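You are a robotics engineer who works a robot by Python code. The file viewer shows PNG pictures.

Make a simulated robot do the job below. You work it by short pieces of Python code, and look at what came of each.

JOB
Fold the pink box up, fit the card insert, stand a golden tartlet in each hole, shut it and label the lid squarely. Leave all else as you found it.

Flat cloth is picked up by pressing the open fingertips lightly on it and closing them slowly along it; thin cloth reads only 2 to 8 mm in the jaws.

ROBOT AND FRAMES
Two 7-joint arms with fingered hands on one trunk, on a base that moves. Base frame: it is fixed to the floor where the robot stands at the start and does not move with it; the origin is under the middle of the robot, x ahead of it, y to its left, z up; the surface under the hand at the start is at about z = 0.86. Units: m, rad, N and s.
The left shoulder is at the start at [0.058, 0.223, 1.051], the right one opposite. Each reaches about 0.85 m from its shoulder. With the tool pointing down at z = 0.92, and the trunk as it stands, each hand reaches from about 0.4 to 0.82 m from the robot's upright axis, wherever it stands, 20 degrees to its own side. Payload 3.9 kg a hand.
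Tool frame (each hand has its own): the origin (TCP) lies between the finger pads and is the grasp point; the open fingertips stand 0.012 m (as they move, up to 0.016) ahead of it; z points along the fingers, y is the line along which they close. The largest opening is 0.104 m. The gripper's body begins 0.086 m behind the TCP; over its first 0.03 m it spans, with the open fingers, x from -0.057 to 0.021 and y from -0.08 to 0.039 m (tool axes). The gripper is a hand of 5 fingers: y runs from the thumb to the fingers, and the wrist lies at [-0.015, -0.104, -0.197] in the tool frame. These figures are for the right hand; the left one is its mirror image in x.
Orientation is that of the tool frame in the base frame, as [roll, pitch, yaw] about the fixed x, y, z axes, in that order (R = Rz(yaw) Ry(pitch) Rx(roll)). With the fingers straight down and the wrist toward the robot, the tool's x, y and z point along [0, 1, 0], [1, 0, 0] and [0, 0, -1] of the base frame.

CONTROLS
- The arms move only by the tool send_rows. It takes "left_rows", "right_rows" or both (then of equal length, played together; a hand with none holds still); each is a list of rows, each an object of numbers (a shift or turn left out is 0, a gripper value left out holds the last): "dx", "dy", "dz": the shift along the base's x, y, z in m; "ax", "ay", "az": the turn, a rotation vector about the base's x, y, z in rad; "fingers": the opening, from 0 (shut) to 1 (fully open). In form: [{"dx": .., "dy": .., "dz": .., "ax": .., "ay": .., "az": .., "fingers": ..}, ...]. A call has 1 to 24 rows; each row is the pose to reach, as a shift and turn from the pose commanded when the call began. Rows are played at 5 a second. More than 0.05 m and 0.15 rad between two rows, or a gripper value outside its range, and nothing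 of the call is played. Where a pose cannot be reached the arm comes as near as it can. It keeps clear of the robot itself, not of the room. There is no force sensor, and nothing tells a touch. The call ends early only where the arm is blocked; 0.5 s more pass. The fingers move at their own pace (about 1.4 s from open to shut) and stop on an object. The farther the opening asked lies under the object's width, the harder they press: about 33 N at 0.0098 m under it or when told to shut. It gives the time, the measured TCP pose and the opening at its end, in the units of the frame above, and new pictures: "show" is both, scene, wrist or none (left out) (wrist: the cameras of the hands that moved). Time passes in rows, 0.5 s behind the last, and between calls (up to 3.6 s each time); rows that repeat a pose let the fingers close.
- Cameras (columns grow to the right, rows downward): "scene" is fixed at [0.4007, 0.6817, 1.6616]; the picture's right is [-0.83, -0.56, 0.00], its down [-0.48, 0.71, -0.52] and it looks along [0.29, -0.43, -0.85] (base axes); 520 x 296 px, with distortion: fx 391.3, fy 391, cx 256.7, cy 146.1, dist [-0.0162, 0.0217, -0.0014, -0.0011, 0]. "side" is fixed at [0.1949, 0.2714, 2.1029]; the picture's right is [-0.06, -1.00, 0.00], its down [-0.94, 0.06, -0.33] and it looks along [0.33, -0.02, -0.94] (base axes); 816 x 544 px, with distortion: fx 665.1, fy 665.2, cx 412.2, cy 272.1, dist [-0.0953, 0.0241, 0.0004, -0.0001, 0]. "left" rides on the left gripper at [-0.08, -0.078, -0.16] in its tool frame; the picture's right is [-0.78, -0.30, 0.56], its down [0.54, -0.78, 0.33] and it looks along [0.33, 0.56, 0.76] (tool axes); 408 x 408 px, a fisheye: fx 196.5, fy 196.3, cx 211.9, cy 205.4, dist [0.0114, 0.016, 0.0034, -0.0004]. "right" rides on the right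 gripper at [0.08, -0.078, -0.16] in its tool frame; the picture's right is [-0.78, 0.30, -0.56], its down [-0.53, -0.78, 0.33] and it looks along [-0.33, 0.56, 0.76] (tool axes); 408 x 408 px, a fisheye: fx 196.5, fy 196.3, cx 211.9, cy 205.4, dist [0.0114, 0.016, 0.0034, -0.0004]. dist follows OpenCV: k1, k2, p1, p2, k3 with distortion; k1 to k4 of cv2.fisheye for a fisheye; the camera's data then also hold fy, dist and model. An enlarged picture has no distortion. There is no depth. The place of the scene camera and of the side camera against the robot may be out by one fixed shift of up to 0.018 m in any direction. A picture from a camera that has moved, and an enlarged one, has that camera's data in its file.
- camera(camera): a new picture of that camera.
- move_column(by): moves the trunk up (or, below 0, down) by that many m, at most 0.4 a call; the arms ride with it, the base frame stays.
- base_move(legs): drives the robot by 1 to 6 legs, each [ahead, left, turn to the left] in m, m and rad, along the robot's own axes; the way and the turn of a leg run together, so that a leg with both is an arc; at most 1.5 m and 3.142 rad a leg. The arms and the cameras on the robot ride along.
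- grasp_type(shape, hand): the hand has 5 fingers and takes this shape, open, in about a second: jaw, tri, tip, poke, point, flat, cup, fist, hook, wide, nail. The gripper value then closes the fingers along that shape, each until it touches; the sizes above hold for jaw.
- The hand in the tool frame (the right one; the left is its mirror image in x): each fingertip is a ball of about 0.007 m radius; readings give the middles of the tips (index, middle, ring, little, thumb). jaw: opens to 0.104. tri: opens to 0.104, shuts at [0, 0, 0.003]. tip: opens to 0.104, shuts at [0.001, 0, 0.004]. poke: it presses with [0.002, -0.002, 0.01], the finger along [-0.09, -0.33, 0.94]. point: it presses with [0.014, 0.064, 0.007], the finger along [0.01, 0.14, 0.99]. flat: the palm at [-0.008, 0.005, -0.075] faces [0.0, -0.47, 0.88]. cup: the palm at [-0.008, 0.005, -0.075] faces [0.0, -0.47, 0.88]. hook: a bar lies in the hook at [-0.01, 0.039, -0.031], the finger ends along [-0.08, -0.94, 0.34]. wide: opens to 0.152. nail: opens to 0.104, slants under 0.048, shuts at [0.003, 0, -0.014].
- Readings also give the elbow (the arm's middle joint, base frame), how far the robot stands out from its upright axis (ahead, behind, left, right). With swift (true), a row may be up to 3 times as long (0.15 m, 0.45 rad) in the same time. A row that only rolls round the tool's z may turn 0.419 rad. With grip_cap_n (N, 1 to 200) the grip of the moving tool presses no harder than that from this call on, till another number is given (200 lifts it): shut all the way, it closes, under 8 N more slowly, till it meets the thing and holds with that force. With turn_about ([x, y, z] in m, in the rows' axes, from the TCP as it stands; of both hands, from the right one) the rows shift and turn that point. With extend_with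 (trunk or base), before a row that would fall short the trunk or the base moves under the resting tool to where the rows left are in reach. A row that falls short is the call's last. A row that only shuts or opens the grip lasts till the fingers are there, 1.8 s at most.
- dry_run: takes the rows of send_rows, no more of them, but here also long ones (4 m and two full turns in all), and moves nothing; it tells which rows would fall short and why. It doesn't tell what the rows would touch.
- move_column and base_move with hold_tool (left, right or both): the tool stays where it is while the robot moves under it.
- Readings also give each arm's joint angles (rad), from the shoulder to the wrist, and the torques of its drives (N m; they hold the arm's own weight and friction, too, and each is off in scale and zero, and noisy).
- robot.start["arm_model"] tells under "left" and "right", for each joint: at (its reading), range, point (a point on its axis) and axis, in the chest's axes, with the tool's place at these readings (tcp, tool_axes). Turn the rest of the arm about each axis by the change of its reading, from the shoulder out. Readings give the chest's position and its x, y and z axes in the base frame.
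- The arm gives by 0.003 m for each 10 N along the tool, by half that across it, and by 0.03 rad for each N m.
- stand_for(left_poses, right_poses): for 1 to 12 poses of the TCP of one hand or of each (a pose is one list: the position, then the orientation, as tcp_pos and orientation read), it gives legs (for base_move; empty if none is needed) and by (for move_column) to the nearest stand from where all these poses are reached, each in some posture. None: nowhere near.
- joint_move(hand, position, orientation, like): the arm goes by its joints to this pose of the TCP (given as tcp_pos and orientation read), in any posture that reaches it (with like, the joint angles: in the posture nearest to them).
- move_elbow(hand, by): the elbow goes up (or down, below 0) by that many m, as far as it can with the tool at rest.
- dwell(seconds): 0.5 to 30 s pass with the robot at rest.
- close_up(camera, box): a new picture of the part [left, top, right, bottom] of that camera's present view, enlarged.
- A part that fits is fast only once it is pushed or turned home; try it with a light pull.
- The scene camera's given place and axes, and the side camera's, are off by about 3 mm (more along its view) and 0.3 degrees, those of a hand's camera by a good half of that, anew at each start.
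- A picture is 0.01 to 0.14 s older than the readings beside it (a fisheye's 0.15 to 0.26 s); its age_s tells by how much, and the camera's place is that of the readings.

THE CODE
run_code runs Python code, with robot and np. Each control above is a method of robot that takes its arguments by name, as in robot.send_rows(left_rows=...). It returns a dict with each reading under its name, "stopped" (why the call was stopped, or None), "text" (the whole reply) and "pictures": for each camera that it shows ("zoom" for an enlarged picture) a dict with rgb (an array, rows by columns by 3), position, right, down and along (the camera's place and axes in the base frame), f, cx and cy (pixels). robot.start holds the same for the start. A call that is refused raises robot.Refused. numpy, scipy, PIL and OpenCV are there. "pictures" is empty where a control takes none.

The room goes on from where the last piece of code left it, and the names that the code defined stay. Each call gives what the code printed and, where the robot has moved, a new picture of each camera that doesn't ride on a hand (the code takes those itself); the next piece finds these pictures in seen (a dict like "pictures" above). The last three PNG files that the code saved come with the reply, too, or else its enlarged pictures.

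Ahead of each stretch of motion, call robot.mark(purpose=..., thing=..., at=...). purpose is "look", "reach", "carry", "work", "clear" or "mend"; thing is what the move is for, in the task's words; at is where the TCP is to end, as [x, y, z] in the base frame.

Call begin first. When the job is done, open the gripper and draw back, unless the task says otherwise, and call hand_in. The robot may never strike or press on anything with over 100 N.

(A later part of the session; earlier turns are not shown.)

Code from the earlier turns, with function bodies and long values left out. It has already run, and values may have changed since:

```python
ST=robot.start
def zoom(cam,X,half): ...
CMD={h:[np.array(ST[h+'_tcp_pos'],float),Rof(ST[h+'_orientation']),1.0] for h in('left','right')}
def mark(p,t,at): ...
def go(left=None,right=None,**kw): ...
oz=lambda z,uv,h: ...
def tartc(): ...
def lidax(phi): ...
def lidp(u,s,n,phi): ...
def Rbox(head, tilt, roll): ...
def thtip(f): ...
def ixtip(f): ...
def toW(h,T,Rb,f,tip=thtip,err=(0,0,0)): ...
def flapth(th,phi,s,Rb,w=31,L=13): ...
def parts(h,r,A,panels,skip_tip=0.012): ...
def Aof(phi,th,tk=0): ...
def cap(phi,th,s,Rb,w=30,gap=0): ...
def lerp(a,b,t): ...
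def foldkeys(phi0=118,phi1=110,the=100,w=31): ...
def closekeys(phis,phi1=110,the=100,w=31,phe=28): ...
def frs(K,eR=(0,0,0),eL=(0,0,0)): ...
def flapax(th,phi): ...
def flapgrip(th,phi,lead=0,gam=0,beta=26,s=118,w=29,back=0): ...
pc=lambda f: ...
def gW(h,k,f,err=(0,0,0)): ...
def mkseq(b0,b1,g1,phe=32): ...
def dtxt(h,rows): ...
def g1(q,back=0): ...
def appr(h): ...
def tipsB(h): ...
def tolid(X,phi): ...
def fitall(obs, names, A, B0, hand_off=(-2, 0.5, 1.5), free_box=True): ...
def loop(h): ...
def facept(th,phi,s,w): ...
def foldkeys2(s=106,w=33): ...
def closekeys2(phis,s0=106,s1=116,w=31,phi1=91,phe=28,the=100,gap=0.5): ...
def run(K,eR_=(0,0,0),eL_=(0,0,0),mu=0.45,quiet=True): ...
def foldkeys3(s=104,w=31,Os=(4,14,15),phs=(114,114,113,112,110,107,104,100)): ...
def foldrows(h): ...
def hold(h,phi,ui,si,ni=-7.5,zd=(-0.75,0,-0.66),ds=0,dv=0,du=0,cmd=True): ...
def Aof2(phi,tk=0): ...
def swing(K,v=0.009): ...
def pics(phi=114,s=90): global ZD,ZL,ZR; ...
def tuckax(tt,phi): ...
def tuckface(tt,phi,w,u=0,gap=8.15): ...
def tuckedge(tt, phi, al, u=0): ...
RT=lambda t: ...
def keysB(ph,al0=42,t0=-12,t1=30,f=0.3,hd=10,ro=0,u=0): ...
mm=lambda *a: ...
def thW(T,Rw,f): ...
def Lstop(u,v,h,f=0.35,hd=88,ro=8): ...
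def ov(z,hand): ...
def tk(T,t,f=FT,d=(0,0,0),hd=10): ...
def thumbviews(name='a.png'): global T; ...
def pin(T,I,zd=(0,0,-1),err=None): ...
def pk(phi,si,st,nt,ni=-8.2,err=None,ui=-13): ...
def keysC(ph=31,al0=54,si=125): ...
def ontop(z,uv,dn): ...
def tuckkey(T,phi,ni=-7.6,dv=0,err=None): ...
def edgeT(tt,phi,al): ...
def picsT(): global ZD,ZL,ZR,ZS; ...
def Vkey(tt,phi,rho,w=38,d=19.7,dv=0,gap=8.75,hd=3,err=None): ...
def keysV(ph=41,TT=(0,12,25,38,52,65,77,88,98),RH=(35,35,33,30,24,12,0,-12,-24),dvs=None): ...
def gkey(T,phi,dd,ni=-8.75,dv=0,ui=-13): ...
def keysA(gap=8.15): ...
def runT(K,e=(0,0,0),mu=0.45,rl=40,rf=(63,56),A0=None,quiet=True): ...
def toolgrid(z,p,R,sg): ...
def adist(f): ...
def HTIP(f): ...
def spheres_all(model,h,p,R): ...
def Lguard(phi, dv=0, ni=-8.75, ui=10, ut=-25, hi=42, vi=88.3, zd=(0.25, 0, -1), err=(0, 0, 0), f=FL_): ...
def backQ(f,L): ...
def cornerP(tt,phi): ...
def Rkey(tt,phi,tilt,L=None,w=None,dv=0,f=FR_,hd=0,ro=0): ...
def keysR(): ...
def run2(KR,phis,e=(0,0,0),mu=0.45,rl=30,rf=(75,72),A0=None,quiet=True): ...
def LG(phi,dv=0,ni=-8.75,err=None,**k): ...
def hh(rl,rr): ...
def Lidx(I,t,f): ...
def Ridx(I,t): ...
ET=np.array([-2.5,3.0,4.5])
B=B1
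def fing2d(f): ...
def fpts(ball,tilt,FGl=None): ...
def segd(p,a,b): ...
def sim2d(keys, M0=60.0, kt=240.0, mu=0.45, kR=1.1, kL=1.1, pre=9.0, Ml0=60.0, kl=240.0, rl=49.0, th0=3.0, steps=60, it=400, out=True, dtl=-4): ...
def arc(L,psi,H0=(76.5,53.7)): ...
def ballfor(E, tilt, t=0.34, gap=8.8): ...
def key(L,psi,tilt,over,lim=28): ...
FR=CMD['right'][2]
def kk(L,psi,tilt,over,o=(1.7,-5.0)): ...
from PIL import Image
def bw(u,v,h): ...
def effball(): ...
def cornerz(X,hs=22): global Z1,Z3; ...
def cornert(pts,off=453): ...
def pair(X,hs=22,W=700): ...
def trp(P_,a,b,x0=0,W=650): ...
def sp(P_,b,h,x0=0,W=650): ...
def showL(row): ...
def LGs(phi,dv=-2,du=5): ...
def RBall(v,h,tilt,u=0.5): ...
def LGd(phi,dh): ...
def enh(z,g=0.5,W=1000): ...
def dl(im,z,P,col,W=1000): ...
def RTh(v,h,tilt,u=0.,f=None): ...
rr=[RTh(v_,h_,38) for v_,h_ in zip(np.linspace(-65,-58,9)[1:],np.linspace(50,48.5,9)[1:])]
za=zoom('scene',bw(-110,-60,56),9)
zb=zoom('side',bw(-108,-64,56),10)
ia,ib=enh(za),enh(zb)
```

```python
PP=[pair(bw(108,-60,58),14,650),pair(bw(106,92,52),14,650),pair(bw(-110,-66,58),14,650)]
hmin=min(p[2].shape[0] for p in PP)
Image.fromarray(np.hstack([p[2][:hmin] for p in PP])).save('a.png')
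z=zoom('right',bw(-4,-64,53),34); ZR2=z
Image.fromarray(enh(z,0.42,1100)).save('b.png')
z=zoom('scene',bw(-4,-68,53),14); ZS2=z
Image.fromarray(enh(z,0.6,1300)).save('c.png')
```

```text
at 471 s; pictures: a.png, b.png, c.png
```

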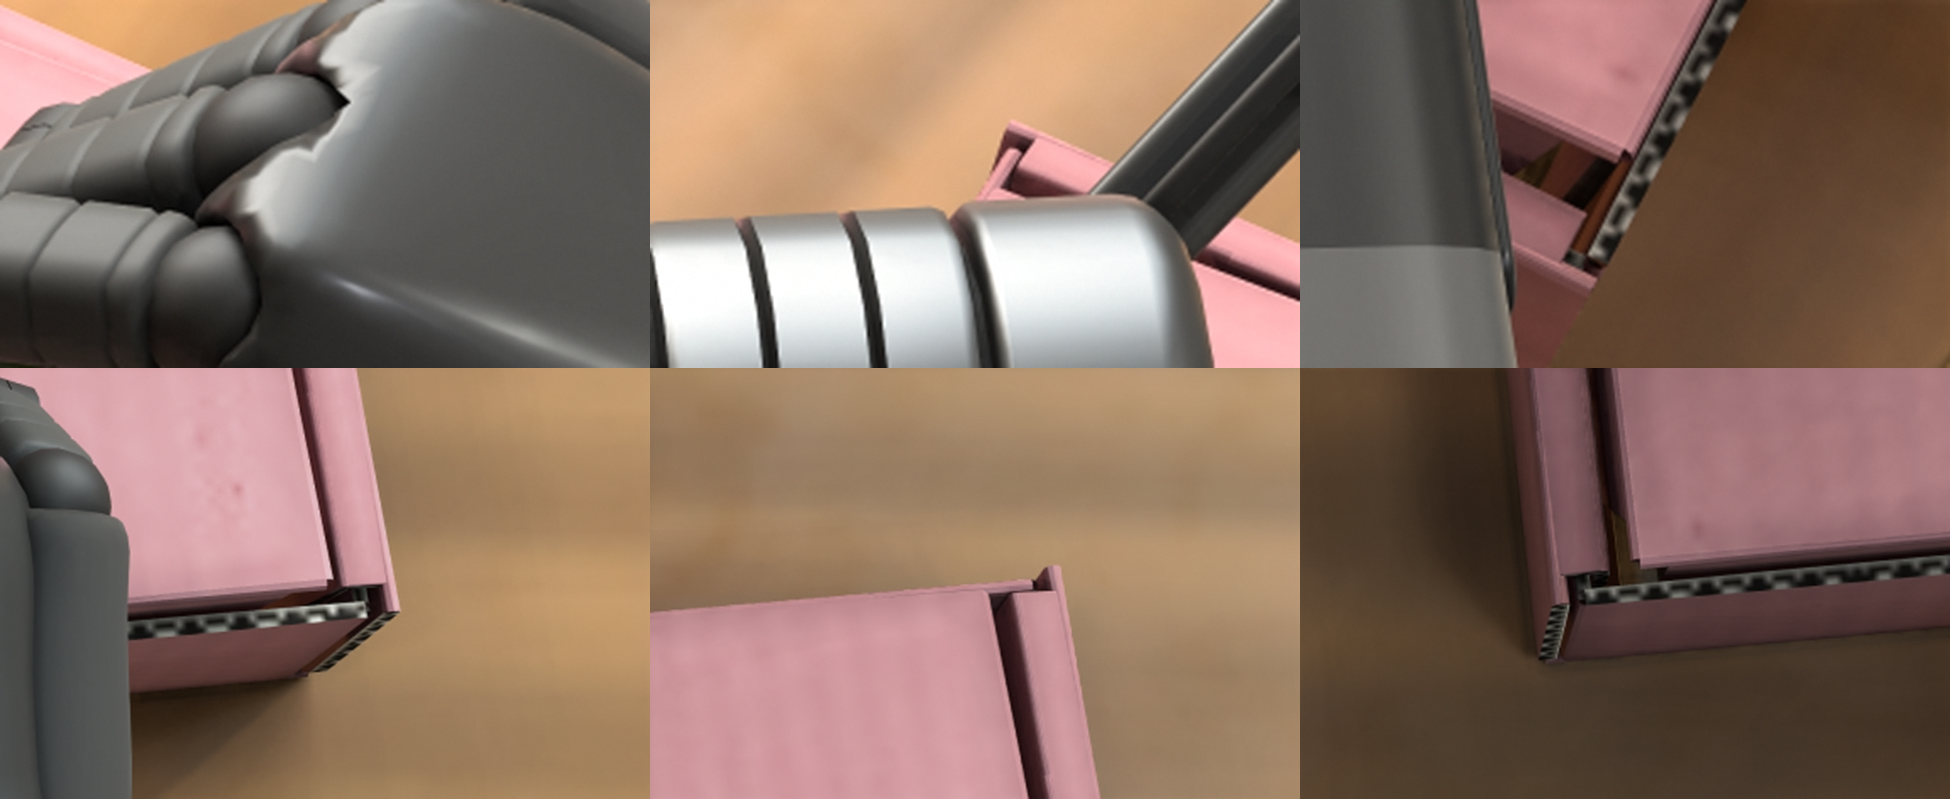

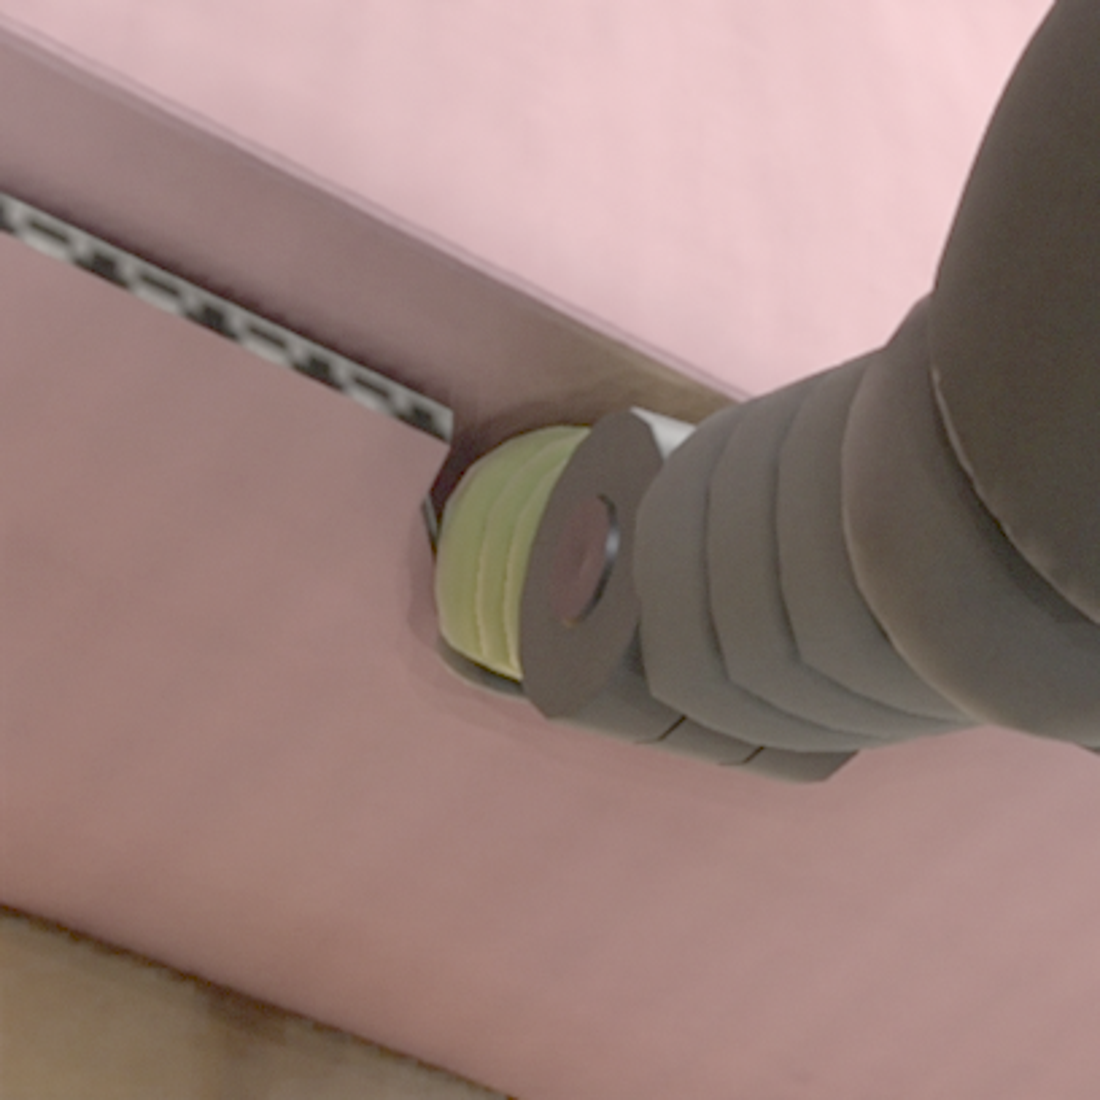

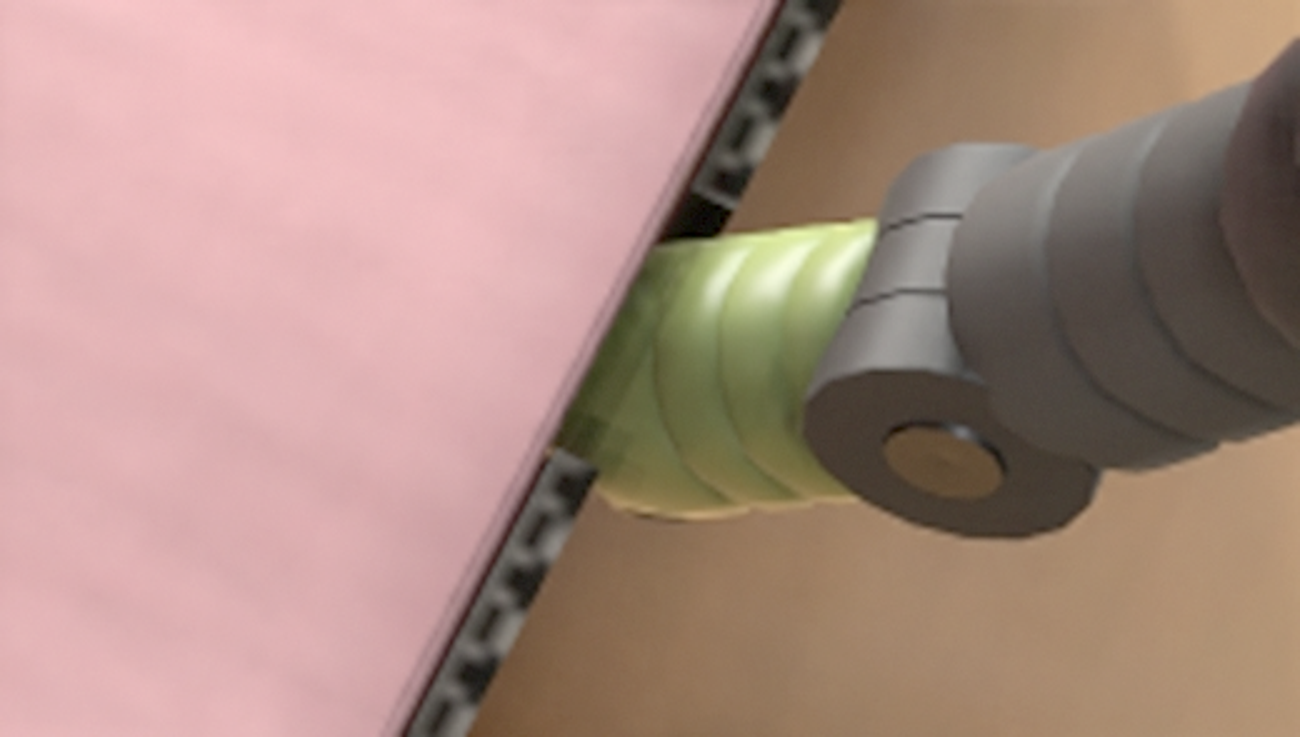

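```python
c_=[B.l(sp(PP[i],b,53.6,650*i))*1000 for i,b in [(0,(399,611)),(1,(1060,566)),(2,(1553,604))]]; print(np.round(c_,1))
dth=np.arctan2(c_[0][1]-c_[2][1],c_[0][0]-c_[2][0]); ce=(c_[1]+c_[2])/2; print(ce,np.degrees(dth))
cw=bw(ce[0],ce[1],0); B.set(cw[:2],B.th+dth); print(B.c,np.degrees(B.th))
X,e_=trp(PP[2],(1625,153),(1639,559),1300); print('lidFL',np.round(B.l(X)*1000,1),e_)
for n,i,b,h in [('FwallR out',0,(367,615),53),('FwallL out',2,(1586,603),53),('BkR',1,(1031,579),53.5)]:
    print(n,np.round(B.l(sp(PP[i],b,h,650*i))*1000,1))
for uv in [(493,235),(458,300)]:
    print([np.round(B.l(oz(za,np.array(uv)*0.52,0.86+h_/1000))*1000,1) for h_ in (18,21)])
print(tipsB('right'),tipsB('left'),B.l(CMD['right'][0]+CMD['right'][1]@thtip(FR)/1000)*1000-ET)
```

```text
[[ 119.6  -63.9   53.6]
 [ 118.2   94.2   53.6]
 [-122.2  -66.    53.6]]
[-1.9594 14.113  53.6   ] 0.503190327193233
[0.482 0.066 0.86 ] 1.9708341706904644
lidFL [-108.2  -75.5   63.7] 0.24052475466791426
FwallR out [116.1 -79.1  53. ]
FwallL out [-115.9  -79.2   53. ]
BkR [116.   77.4  53.5]
[array([-80.1, -69.6,  18. ]), array([-82.2, -69.5,  21. ])]
[array([-86.9, -69.5,  18. ]), array([-88.9, -69.5,  21. ])]
[[ -2.2701  -6.7166 105.1598]
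 [ -2.7897 -80.1315  50.8856]] [[  6.5608  82.3615  46.0945]
 [-37.9459  -8.8596  75.9674]] [  1.3524 -72.1055  48.5   ]
at 471 s; pictures: none, as the robot has not moved
```

```python
p0,R0,f0=CMD['right']
d=bw(2.0,8,-0.5)-bw(0,0,0)
rr=[[p0+d*(i+1)/8,R0,f0] for i in range(8)]
mark('mend','card insert in the way of the tuck flap',rr[-1][0])
go(None,rr)
print(tipsB('right'),tipsB('left'))
print(ST['right_fingertips'][4],ST['left_fingertips'][0],ST['right_joint torques'],ST['left_joint torques'])
```

```text
left tcp [0.5215 0.0842 0.922 ] err mm [9.3 2.1 0.2] rot [ 0.3 -0.8  1.4] w 0.0883 elbow [0.3295, 0.4484, 1.0899] q [1.885, 0.419, -1.581, 1.419, 1.805, -1.073, 0.789]
right tcp [0.4428 0.0665 0.9419] err mm [-11.3   2.6   0.4] rot [-0.   2.   0.4] w 0.0742 elbow [0.3121, -0.2191, 1.1737] q [2.192, 0.382, -1.995, 2.407, 0.524, -1.698, 2.108]
t 472.9 chest [-0.0088, 0.1096, 1.0528]
[[ -2.1074  -1.3105 105.5214]
 [ -1.3262 -76.1494  50.984 ]] [[  6.5043  84.9639  44.7852]
 [-37.8238  -6.0489  73.7686]]
[-0.0006, -0.0481, 0.0033] [0.0001, 0.0533, 0.0032] [13.89, 3.96, 2.95, -7.79, -2.68, -2.2, 0.02] [15.28, -4.24, 7.22, 6.72, 4.13, -1.74, -0.41]
at 473 s; pictures: scene, side
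```

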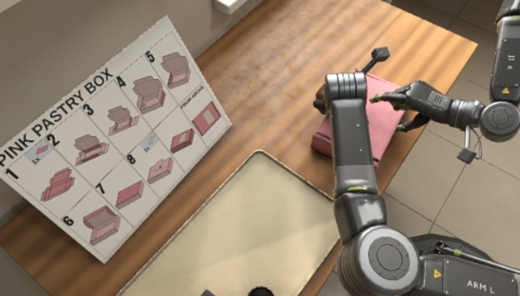

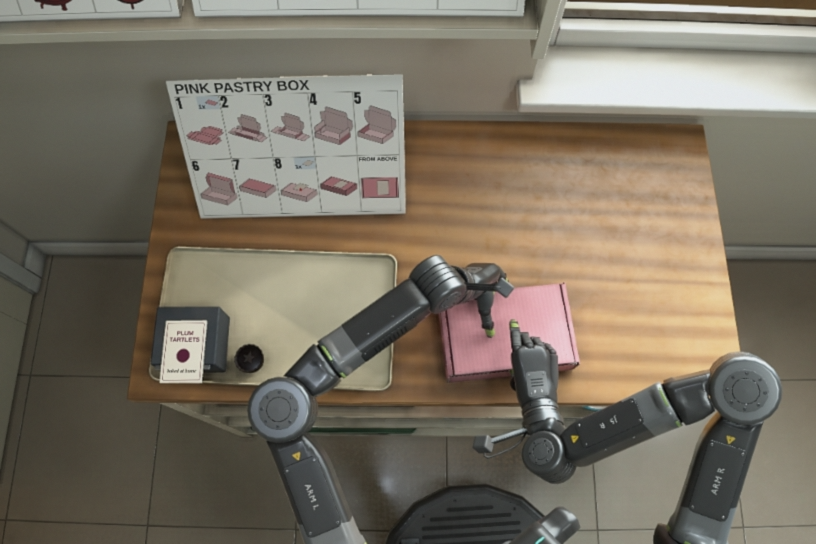

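```python
picsT()
za=zoom('scene',bw(-110,-68,56),9); zb=zoom('side',bw(-108,-72,56),10)
ia,ib=enh(za),enh(zb)
Image.fromarray(np.vstack([ia,ib])).save('c.png')
```

```text
at 473 s; pictures: a.png, b.png, c.png
```

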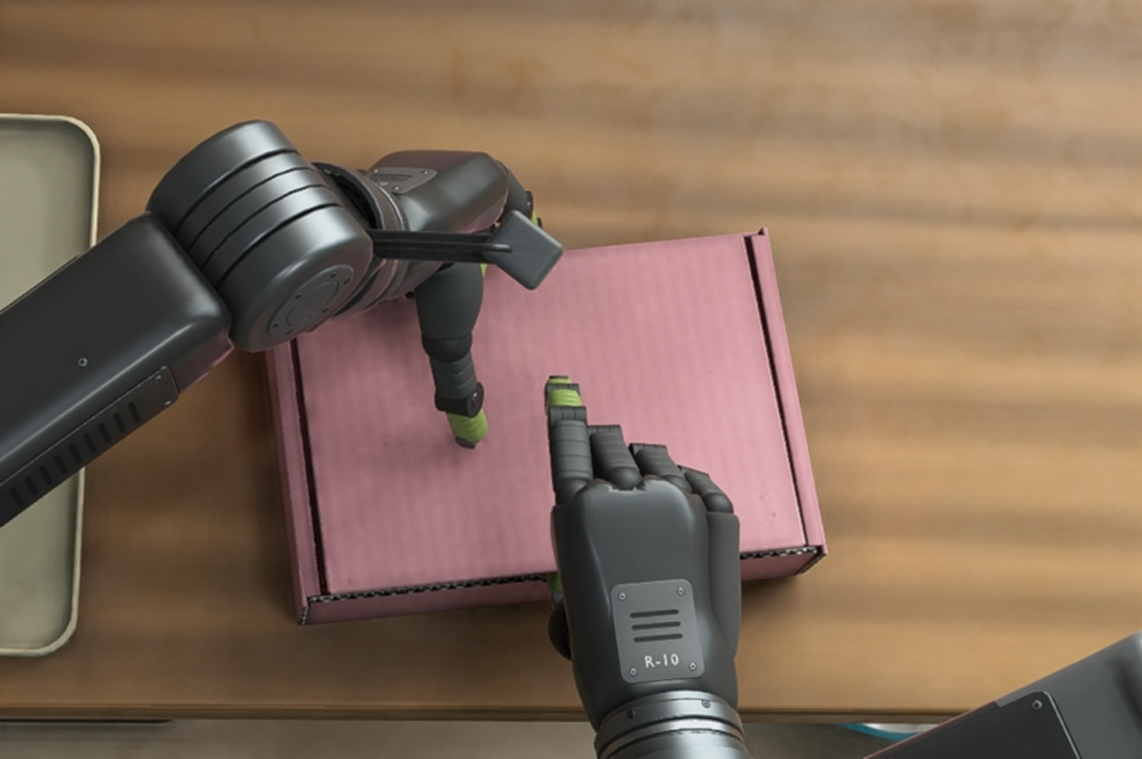

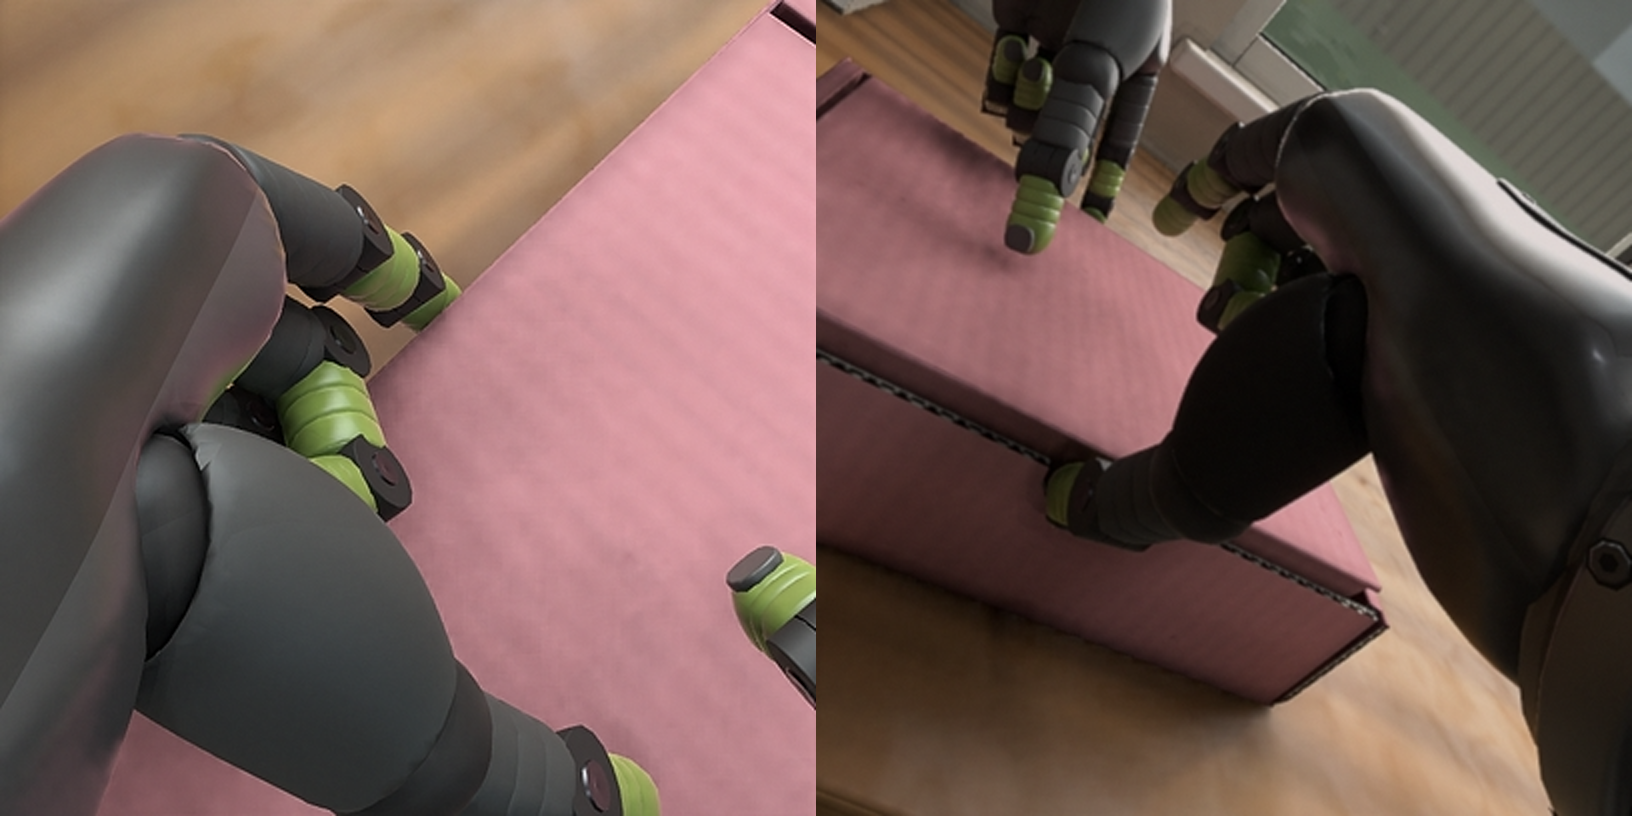

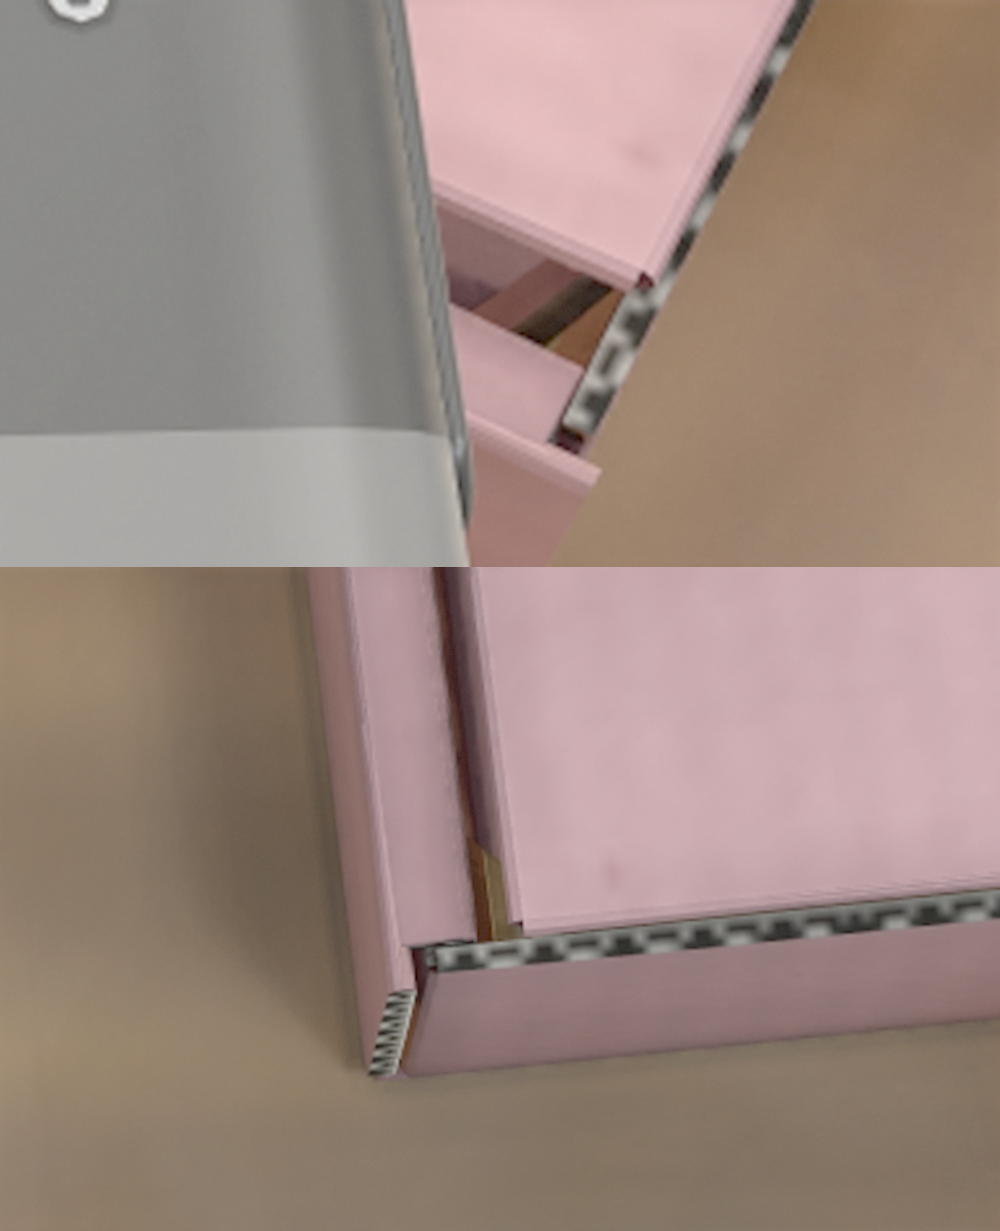

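```python
def refit(hs=14):
    global PP
    PP=[pair(bw(110,-74,56),hs,650),pair(bw(110,78,52),hs,650),pair(bw(-110,-76,56),hs,650)]
    hmin=min(p[2].shape[0] for p in PP)
    Image.fromarray(np.hstack([p[2][:hmin] for p in PP])).save('a.png')
def setB(fr,br,fl):
    c_=[B.l(sp(PP[i],b,53.6,650*i))*1000 for i,b in [(0,fr),(1,br),(2,fl)]]; print(np.round(c_,1))
    dth=np.arctan2(c_[0][1]-c_[2][1],c_[0][0]-c_[2][0]); ce=(c_[1]+c_[2])/2; print(ce,np.degrees(dth))
    cw=bw(ce[0],ce[1],0); B.set(cw[:2],B.th+dth); print(B.c,np.degrees(B.th))
refit()
za=zoom('scene',bw(-110,-72,56),5); Image.fromarray(enh(za,0.45,1500)).save('b.png')
```

```text
at 473 s; pictures: a.png, b.png
```

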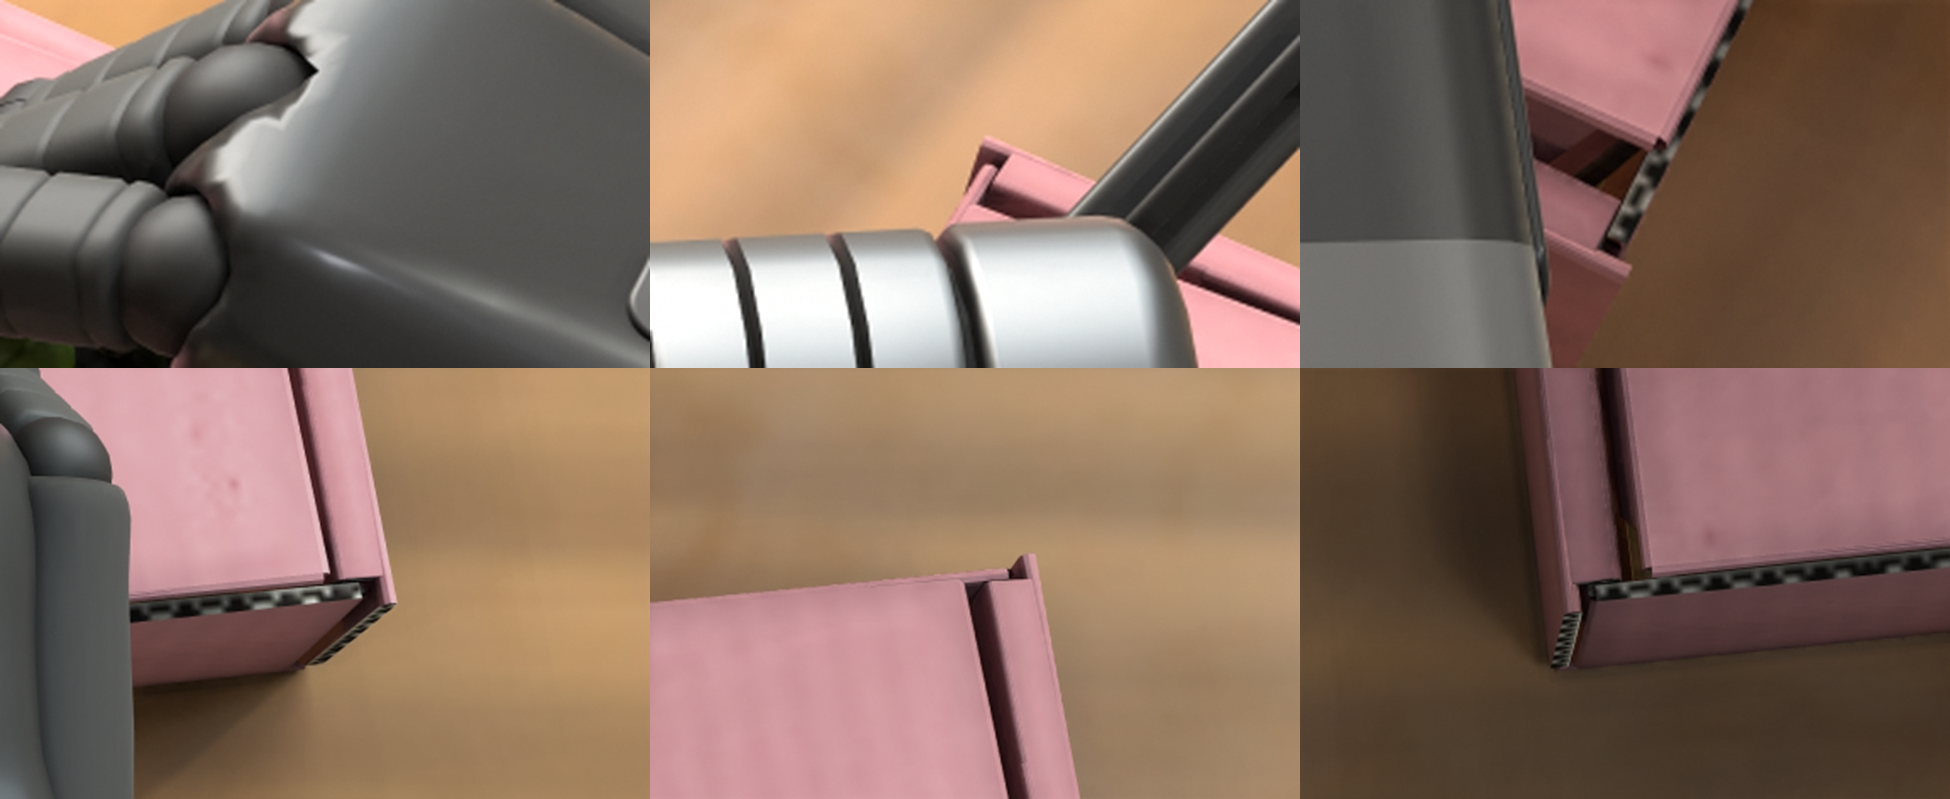

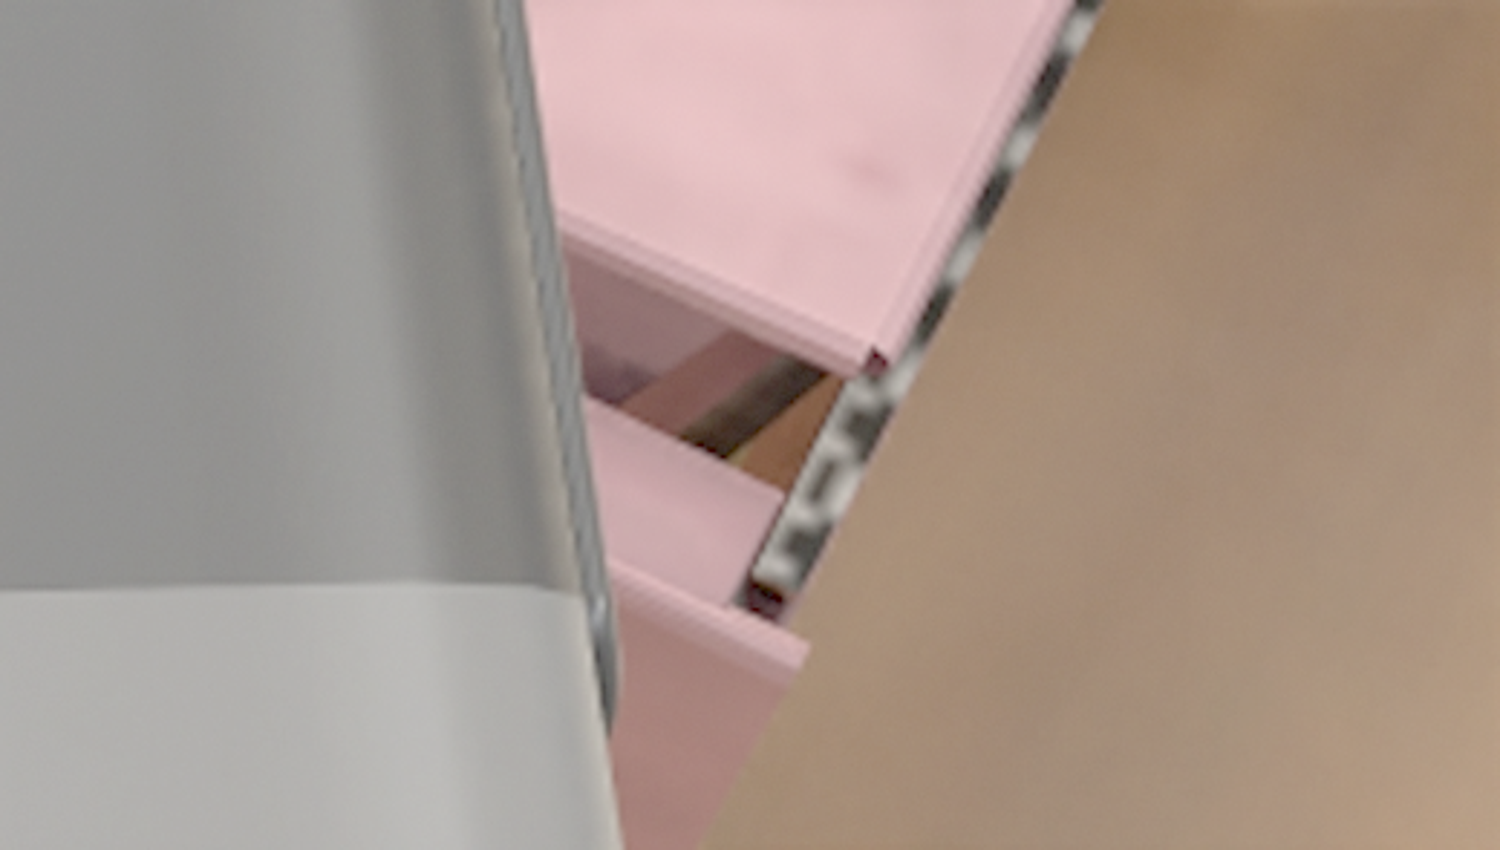

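```python
setB((396,603),(1034,554),(1565,613))
X,e_=trp(PP[2],(1662,139),(1652,567),1300); print('lidFL',np.round(B.l(X)*1000,1),e_)
for n,i,b,h in [('FwallR out',0,(361,598),53),('FwallL out',2,(1593,601),53),('BkR',1,(1007,569),53.5)]:
    print(n,np.round(B.l(sp(PP[i],b,h,650*i))*1000,1))
s=520/1500
print('insert edge',[np.round(B.l(oz(za,np.array(uv)*s,0.8777))*1000,1) for uv in [(735,462),(747,440)]])
def onu(z,uv,u):
    c=B.l(np.array(z['position']))*1000; p=B.l(oz(z,uv,0.9))*1000; return c+(p-c)*(u-c[0])/(p[0]-c[0])
print('tuck outer',[np.round(onu(za,np.array(uv)*s,-104),1) for uv in [(828,373),(722,456)]])
print('tuck inner',[np.round(onu(za,np.array(uv)*s,-104),1) for uv in [(792,357),(680,436)]])
print('wall in',[np.round(B.l(oz(za,np.array(uv)*s,0.913))*1000,1) for uv in [(846,380),(785,493)]])
print(tipsB('right'),tipsB('left'))
```

```text
[[ 120.9  -76.    53.6]
 [ 119.2   82.2   53.6]
 [-120.9  -78.6   53.6]]
[-0.8198  1.8152 53.6   ] 0.6151430397143054
[0.4838 0.0669 0.86  ] 2.58597721040477
lidFL [-108.1  -75.7   64.1] 0.2944210158223799
FwallR out [116.  -77.7  53. ]
FwallL out [-116.5  -77.6   53. ]
BkR [116.3  77.1  53.5]
insert edge [array([-86.9, -73.1,  17.7]), array([-85.3, -73.1,  17.7])]
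tuck outer [array([-104. ,  -74.5,   54.1]), array([-104. ,  -72. ,   43.5])]
tuck inner [array([-104. ,  -72.7,   54. ]), array([-104. ,  -69.8,   43.5])]
wall in [array([-103.1,  -75.4,   53. ]), array([-110.6,  -75.3,   53. ])]
[[ -1.3211  -3.1117 105.5214]
 [ -1.3433 -77.9546  50.984 ]] [[  8.2164  83.0653  44.7852]
 [-37.0862  -7.4663  73.7686]]
at 473 s; pictures: none, as the robot has not moved
```

```python
p0,R0,f0=CMD['right']
d=bw(1.0,6,1.2)-bw(0,0,0)
rr=[[p0+d*(i+1)/8,R0,f0] for i in range(8)]
mark('mend','card insert in the way of the tuck flap',rr[-1][0])
go(None,rr)
print(tipsB('right'),tipsB('left'))
print(ST['right_fingertips'][4],ST['left_fingertips'][0],ST['right_joint torques'],ST['left_joint torques'])
```

```text
left tcp [0.5235 0.0854 0.9231] err mm [11.3  3.3  1.3] rot [ 0.3 -1.   1.9] w 0.0885 elbow [0.3295, 0.4484, 1.0899] q [1.888, 0.421, -1.581, 1.419, 1.801, -1.072, 0.794]
right tcp [0.4497 0.0638 0.9418] err mm [-10.4   0.6  -0.9] rot [-0.1  2.3  0.2] w 0.0742 elbow [0.3126, -0.2209, 1.1755] q [2.192, 0.393, -1.998, 2.391, 0.518, -1.677, 2.094]
t 475.0 chest [-0.0084, 0.1095, 1.0528]
[[  1.7558   3.7774 105.2311]
 [  1.4115 -71.4855  50.5934]] [[  8.1639  88.5088  44.9965]
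 [-37.8082  -5.626   74.7401]]
[-0.0004, -0.0485, 0.0036] [0.0002, 0.0569, 0.0032] [15.6, 4.16, 4.35, -9.08, -3.31, -2.29, 0.05] [14.56, -5.19, 7.08, 8.27, 4.8, -2.07, -0.52]
at 475 s; pictures: scene, side
```

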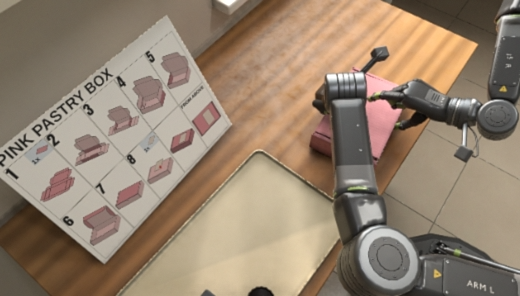

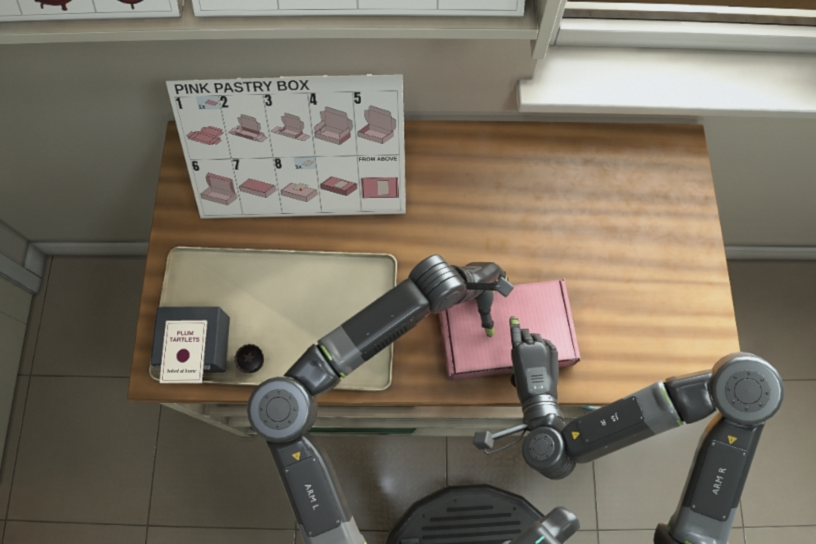

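```python
refit()
za=zoom('scene',bw(-110,-70,56),5); Image.fromarray(enh(za,0.45,1500)).save('b.png')
```

```text
at 475 s; pictures: a.png, b.png
```

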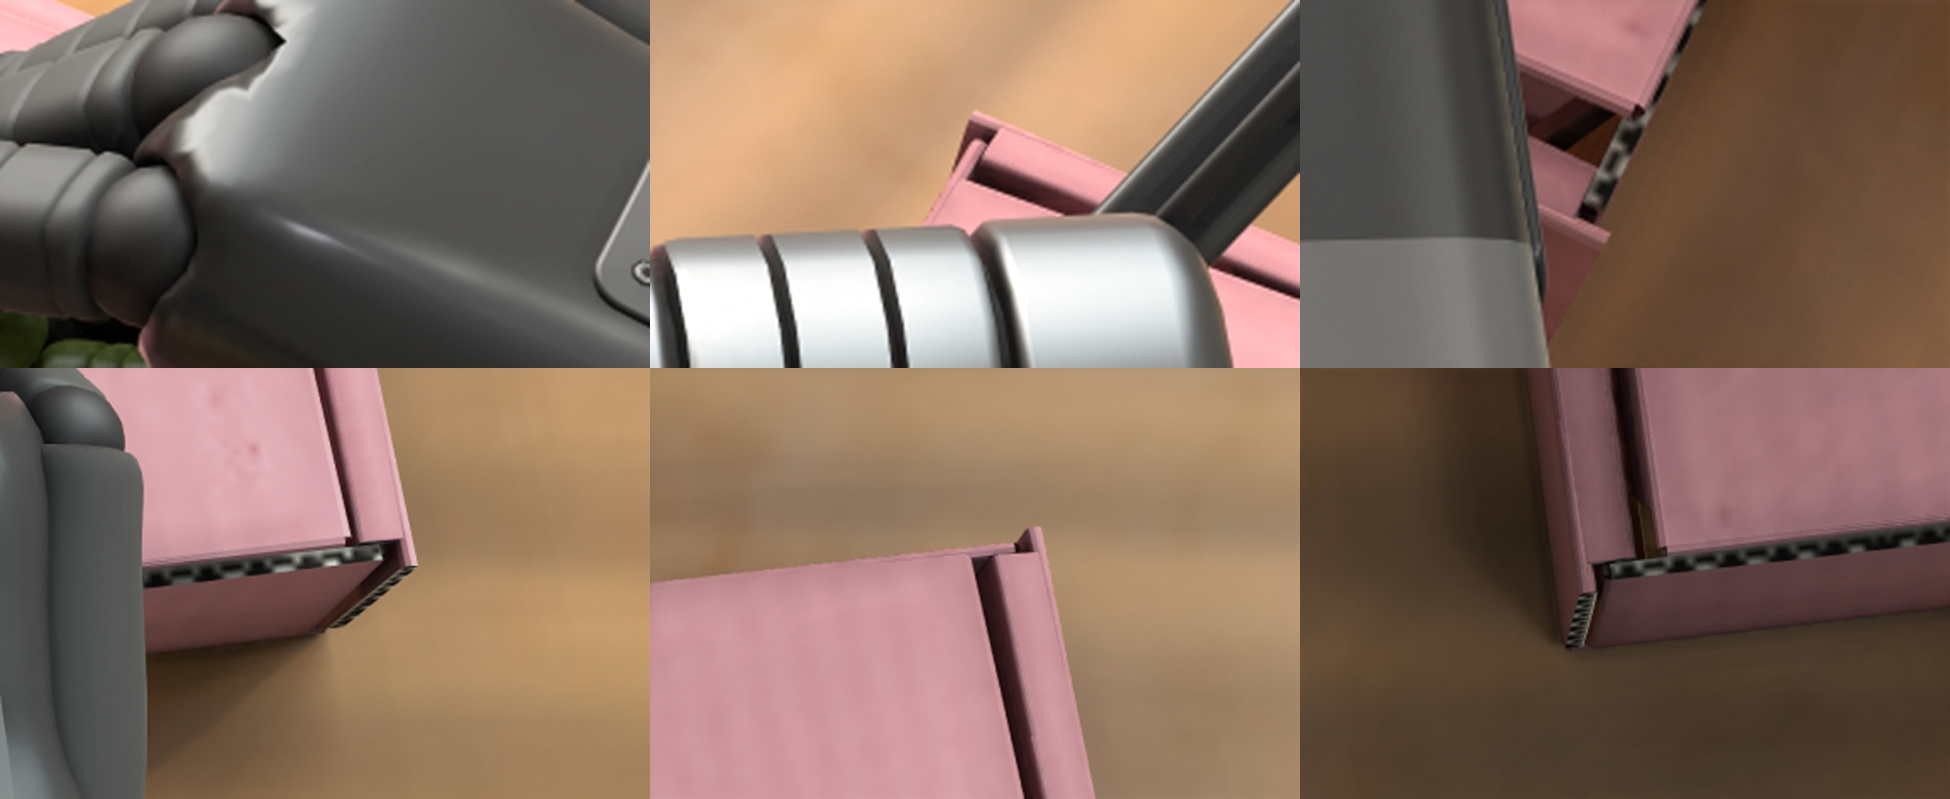

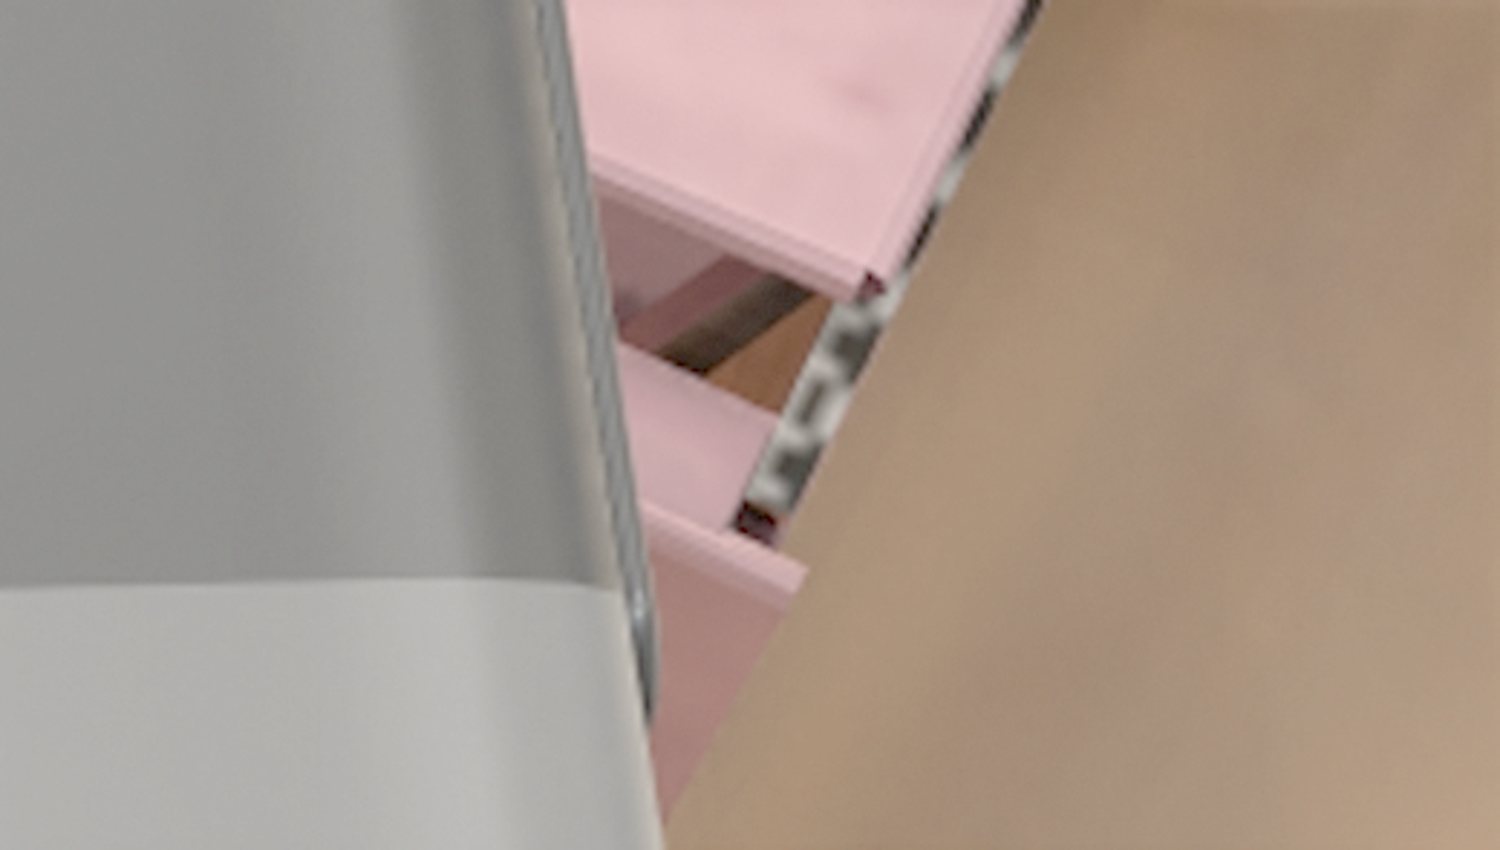

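```python
setB((417,566),(1040,527),(1581,594))
X,e_=trp(PP[2],(1640,104),(1667,548),1300); print('lidFL',np.round(B.l(X)*1000,1),e_)
for n,i,b,h in [('FwallR out',0,(383,558),53),('FwallL out',2,(1610,579),53),('BkR',1,(1013,543),53.5)]:
    print(n,np.round(B.l(sp(PP[i],b,h,650*i))*1000,1))
print('insert edge <=',[np.round(B.l(oz(za,np.array(uv)*s,0.8777))*1000,1) for uv in [(705,376),(716,378)]])
print('tuck outer',[np.round(onu(za,np.array(uv)*s,-104),1) for uv in [(815,293),(703,374)]])
print('tuck inner',[np.round(onu(za,np.array(uv)*s,-104),1) for uv in [(775,275),(657,355)]])
print(tipsB('right'),tipsB('left'))
crop=za['rgb'][100:150,225:280]; Image.fromarray(np.clip((crop/255.)**0.5*300,0,255).astype(np.uint8)).resize((1100,1000),Image.BICUBIC).save('a.png')
```

```text
[[ 123.6  -71.8   53.6]
 [ 121.3   86.6   53.6]
 [-118.1  -75.6   53.6]]
[ 1.5955  5.5125 53.6   ] 0.8928459175133353
[0.4894 0.0656 0.86  ] 3.478823127918105
lidFL [-108.2  -75.9   64.3] 0.1140955112625021
FwallR out [116.1 -77.3  53. ]
FwallL out [-116.3  -77.4   53. ]
BkR [116.2  77.1  53.5]
insert edge <= [array([-86.9, -72. ,  17.7]), array([-86.7, -72.5,  17.7])]
tuck outer [array([-104. ,  -74.2,   54.1]), array([-104. ,  -71.4,   43.4])]
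tuck inner [array([-104. ,  -72.2,   54. ]), array([-104. ,  -69. ,   43.2])]
[[  0.1333  -1.7374 105.2311]
 [ -1.3838 -76.9857  50.5934]] [[  7.8609  82.8839  44.9965]
 [-39.5725 -10.5231  74.7401]]
at 475 s; pictures: a.png
```

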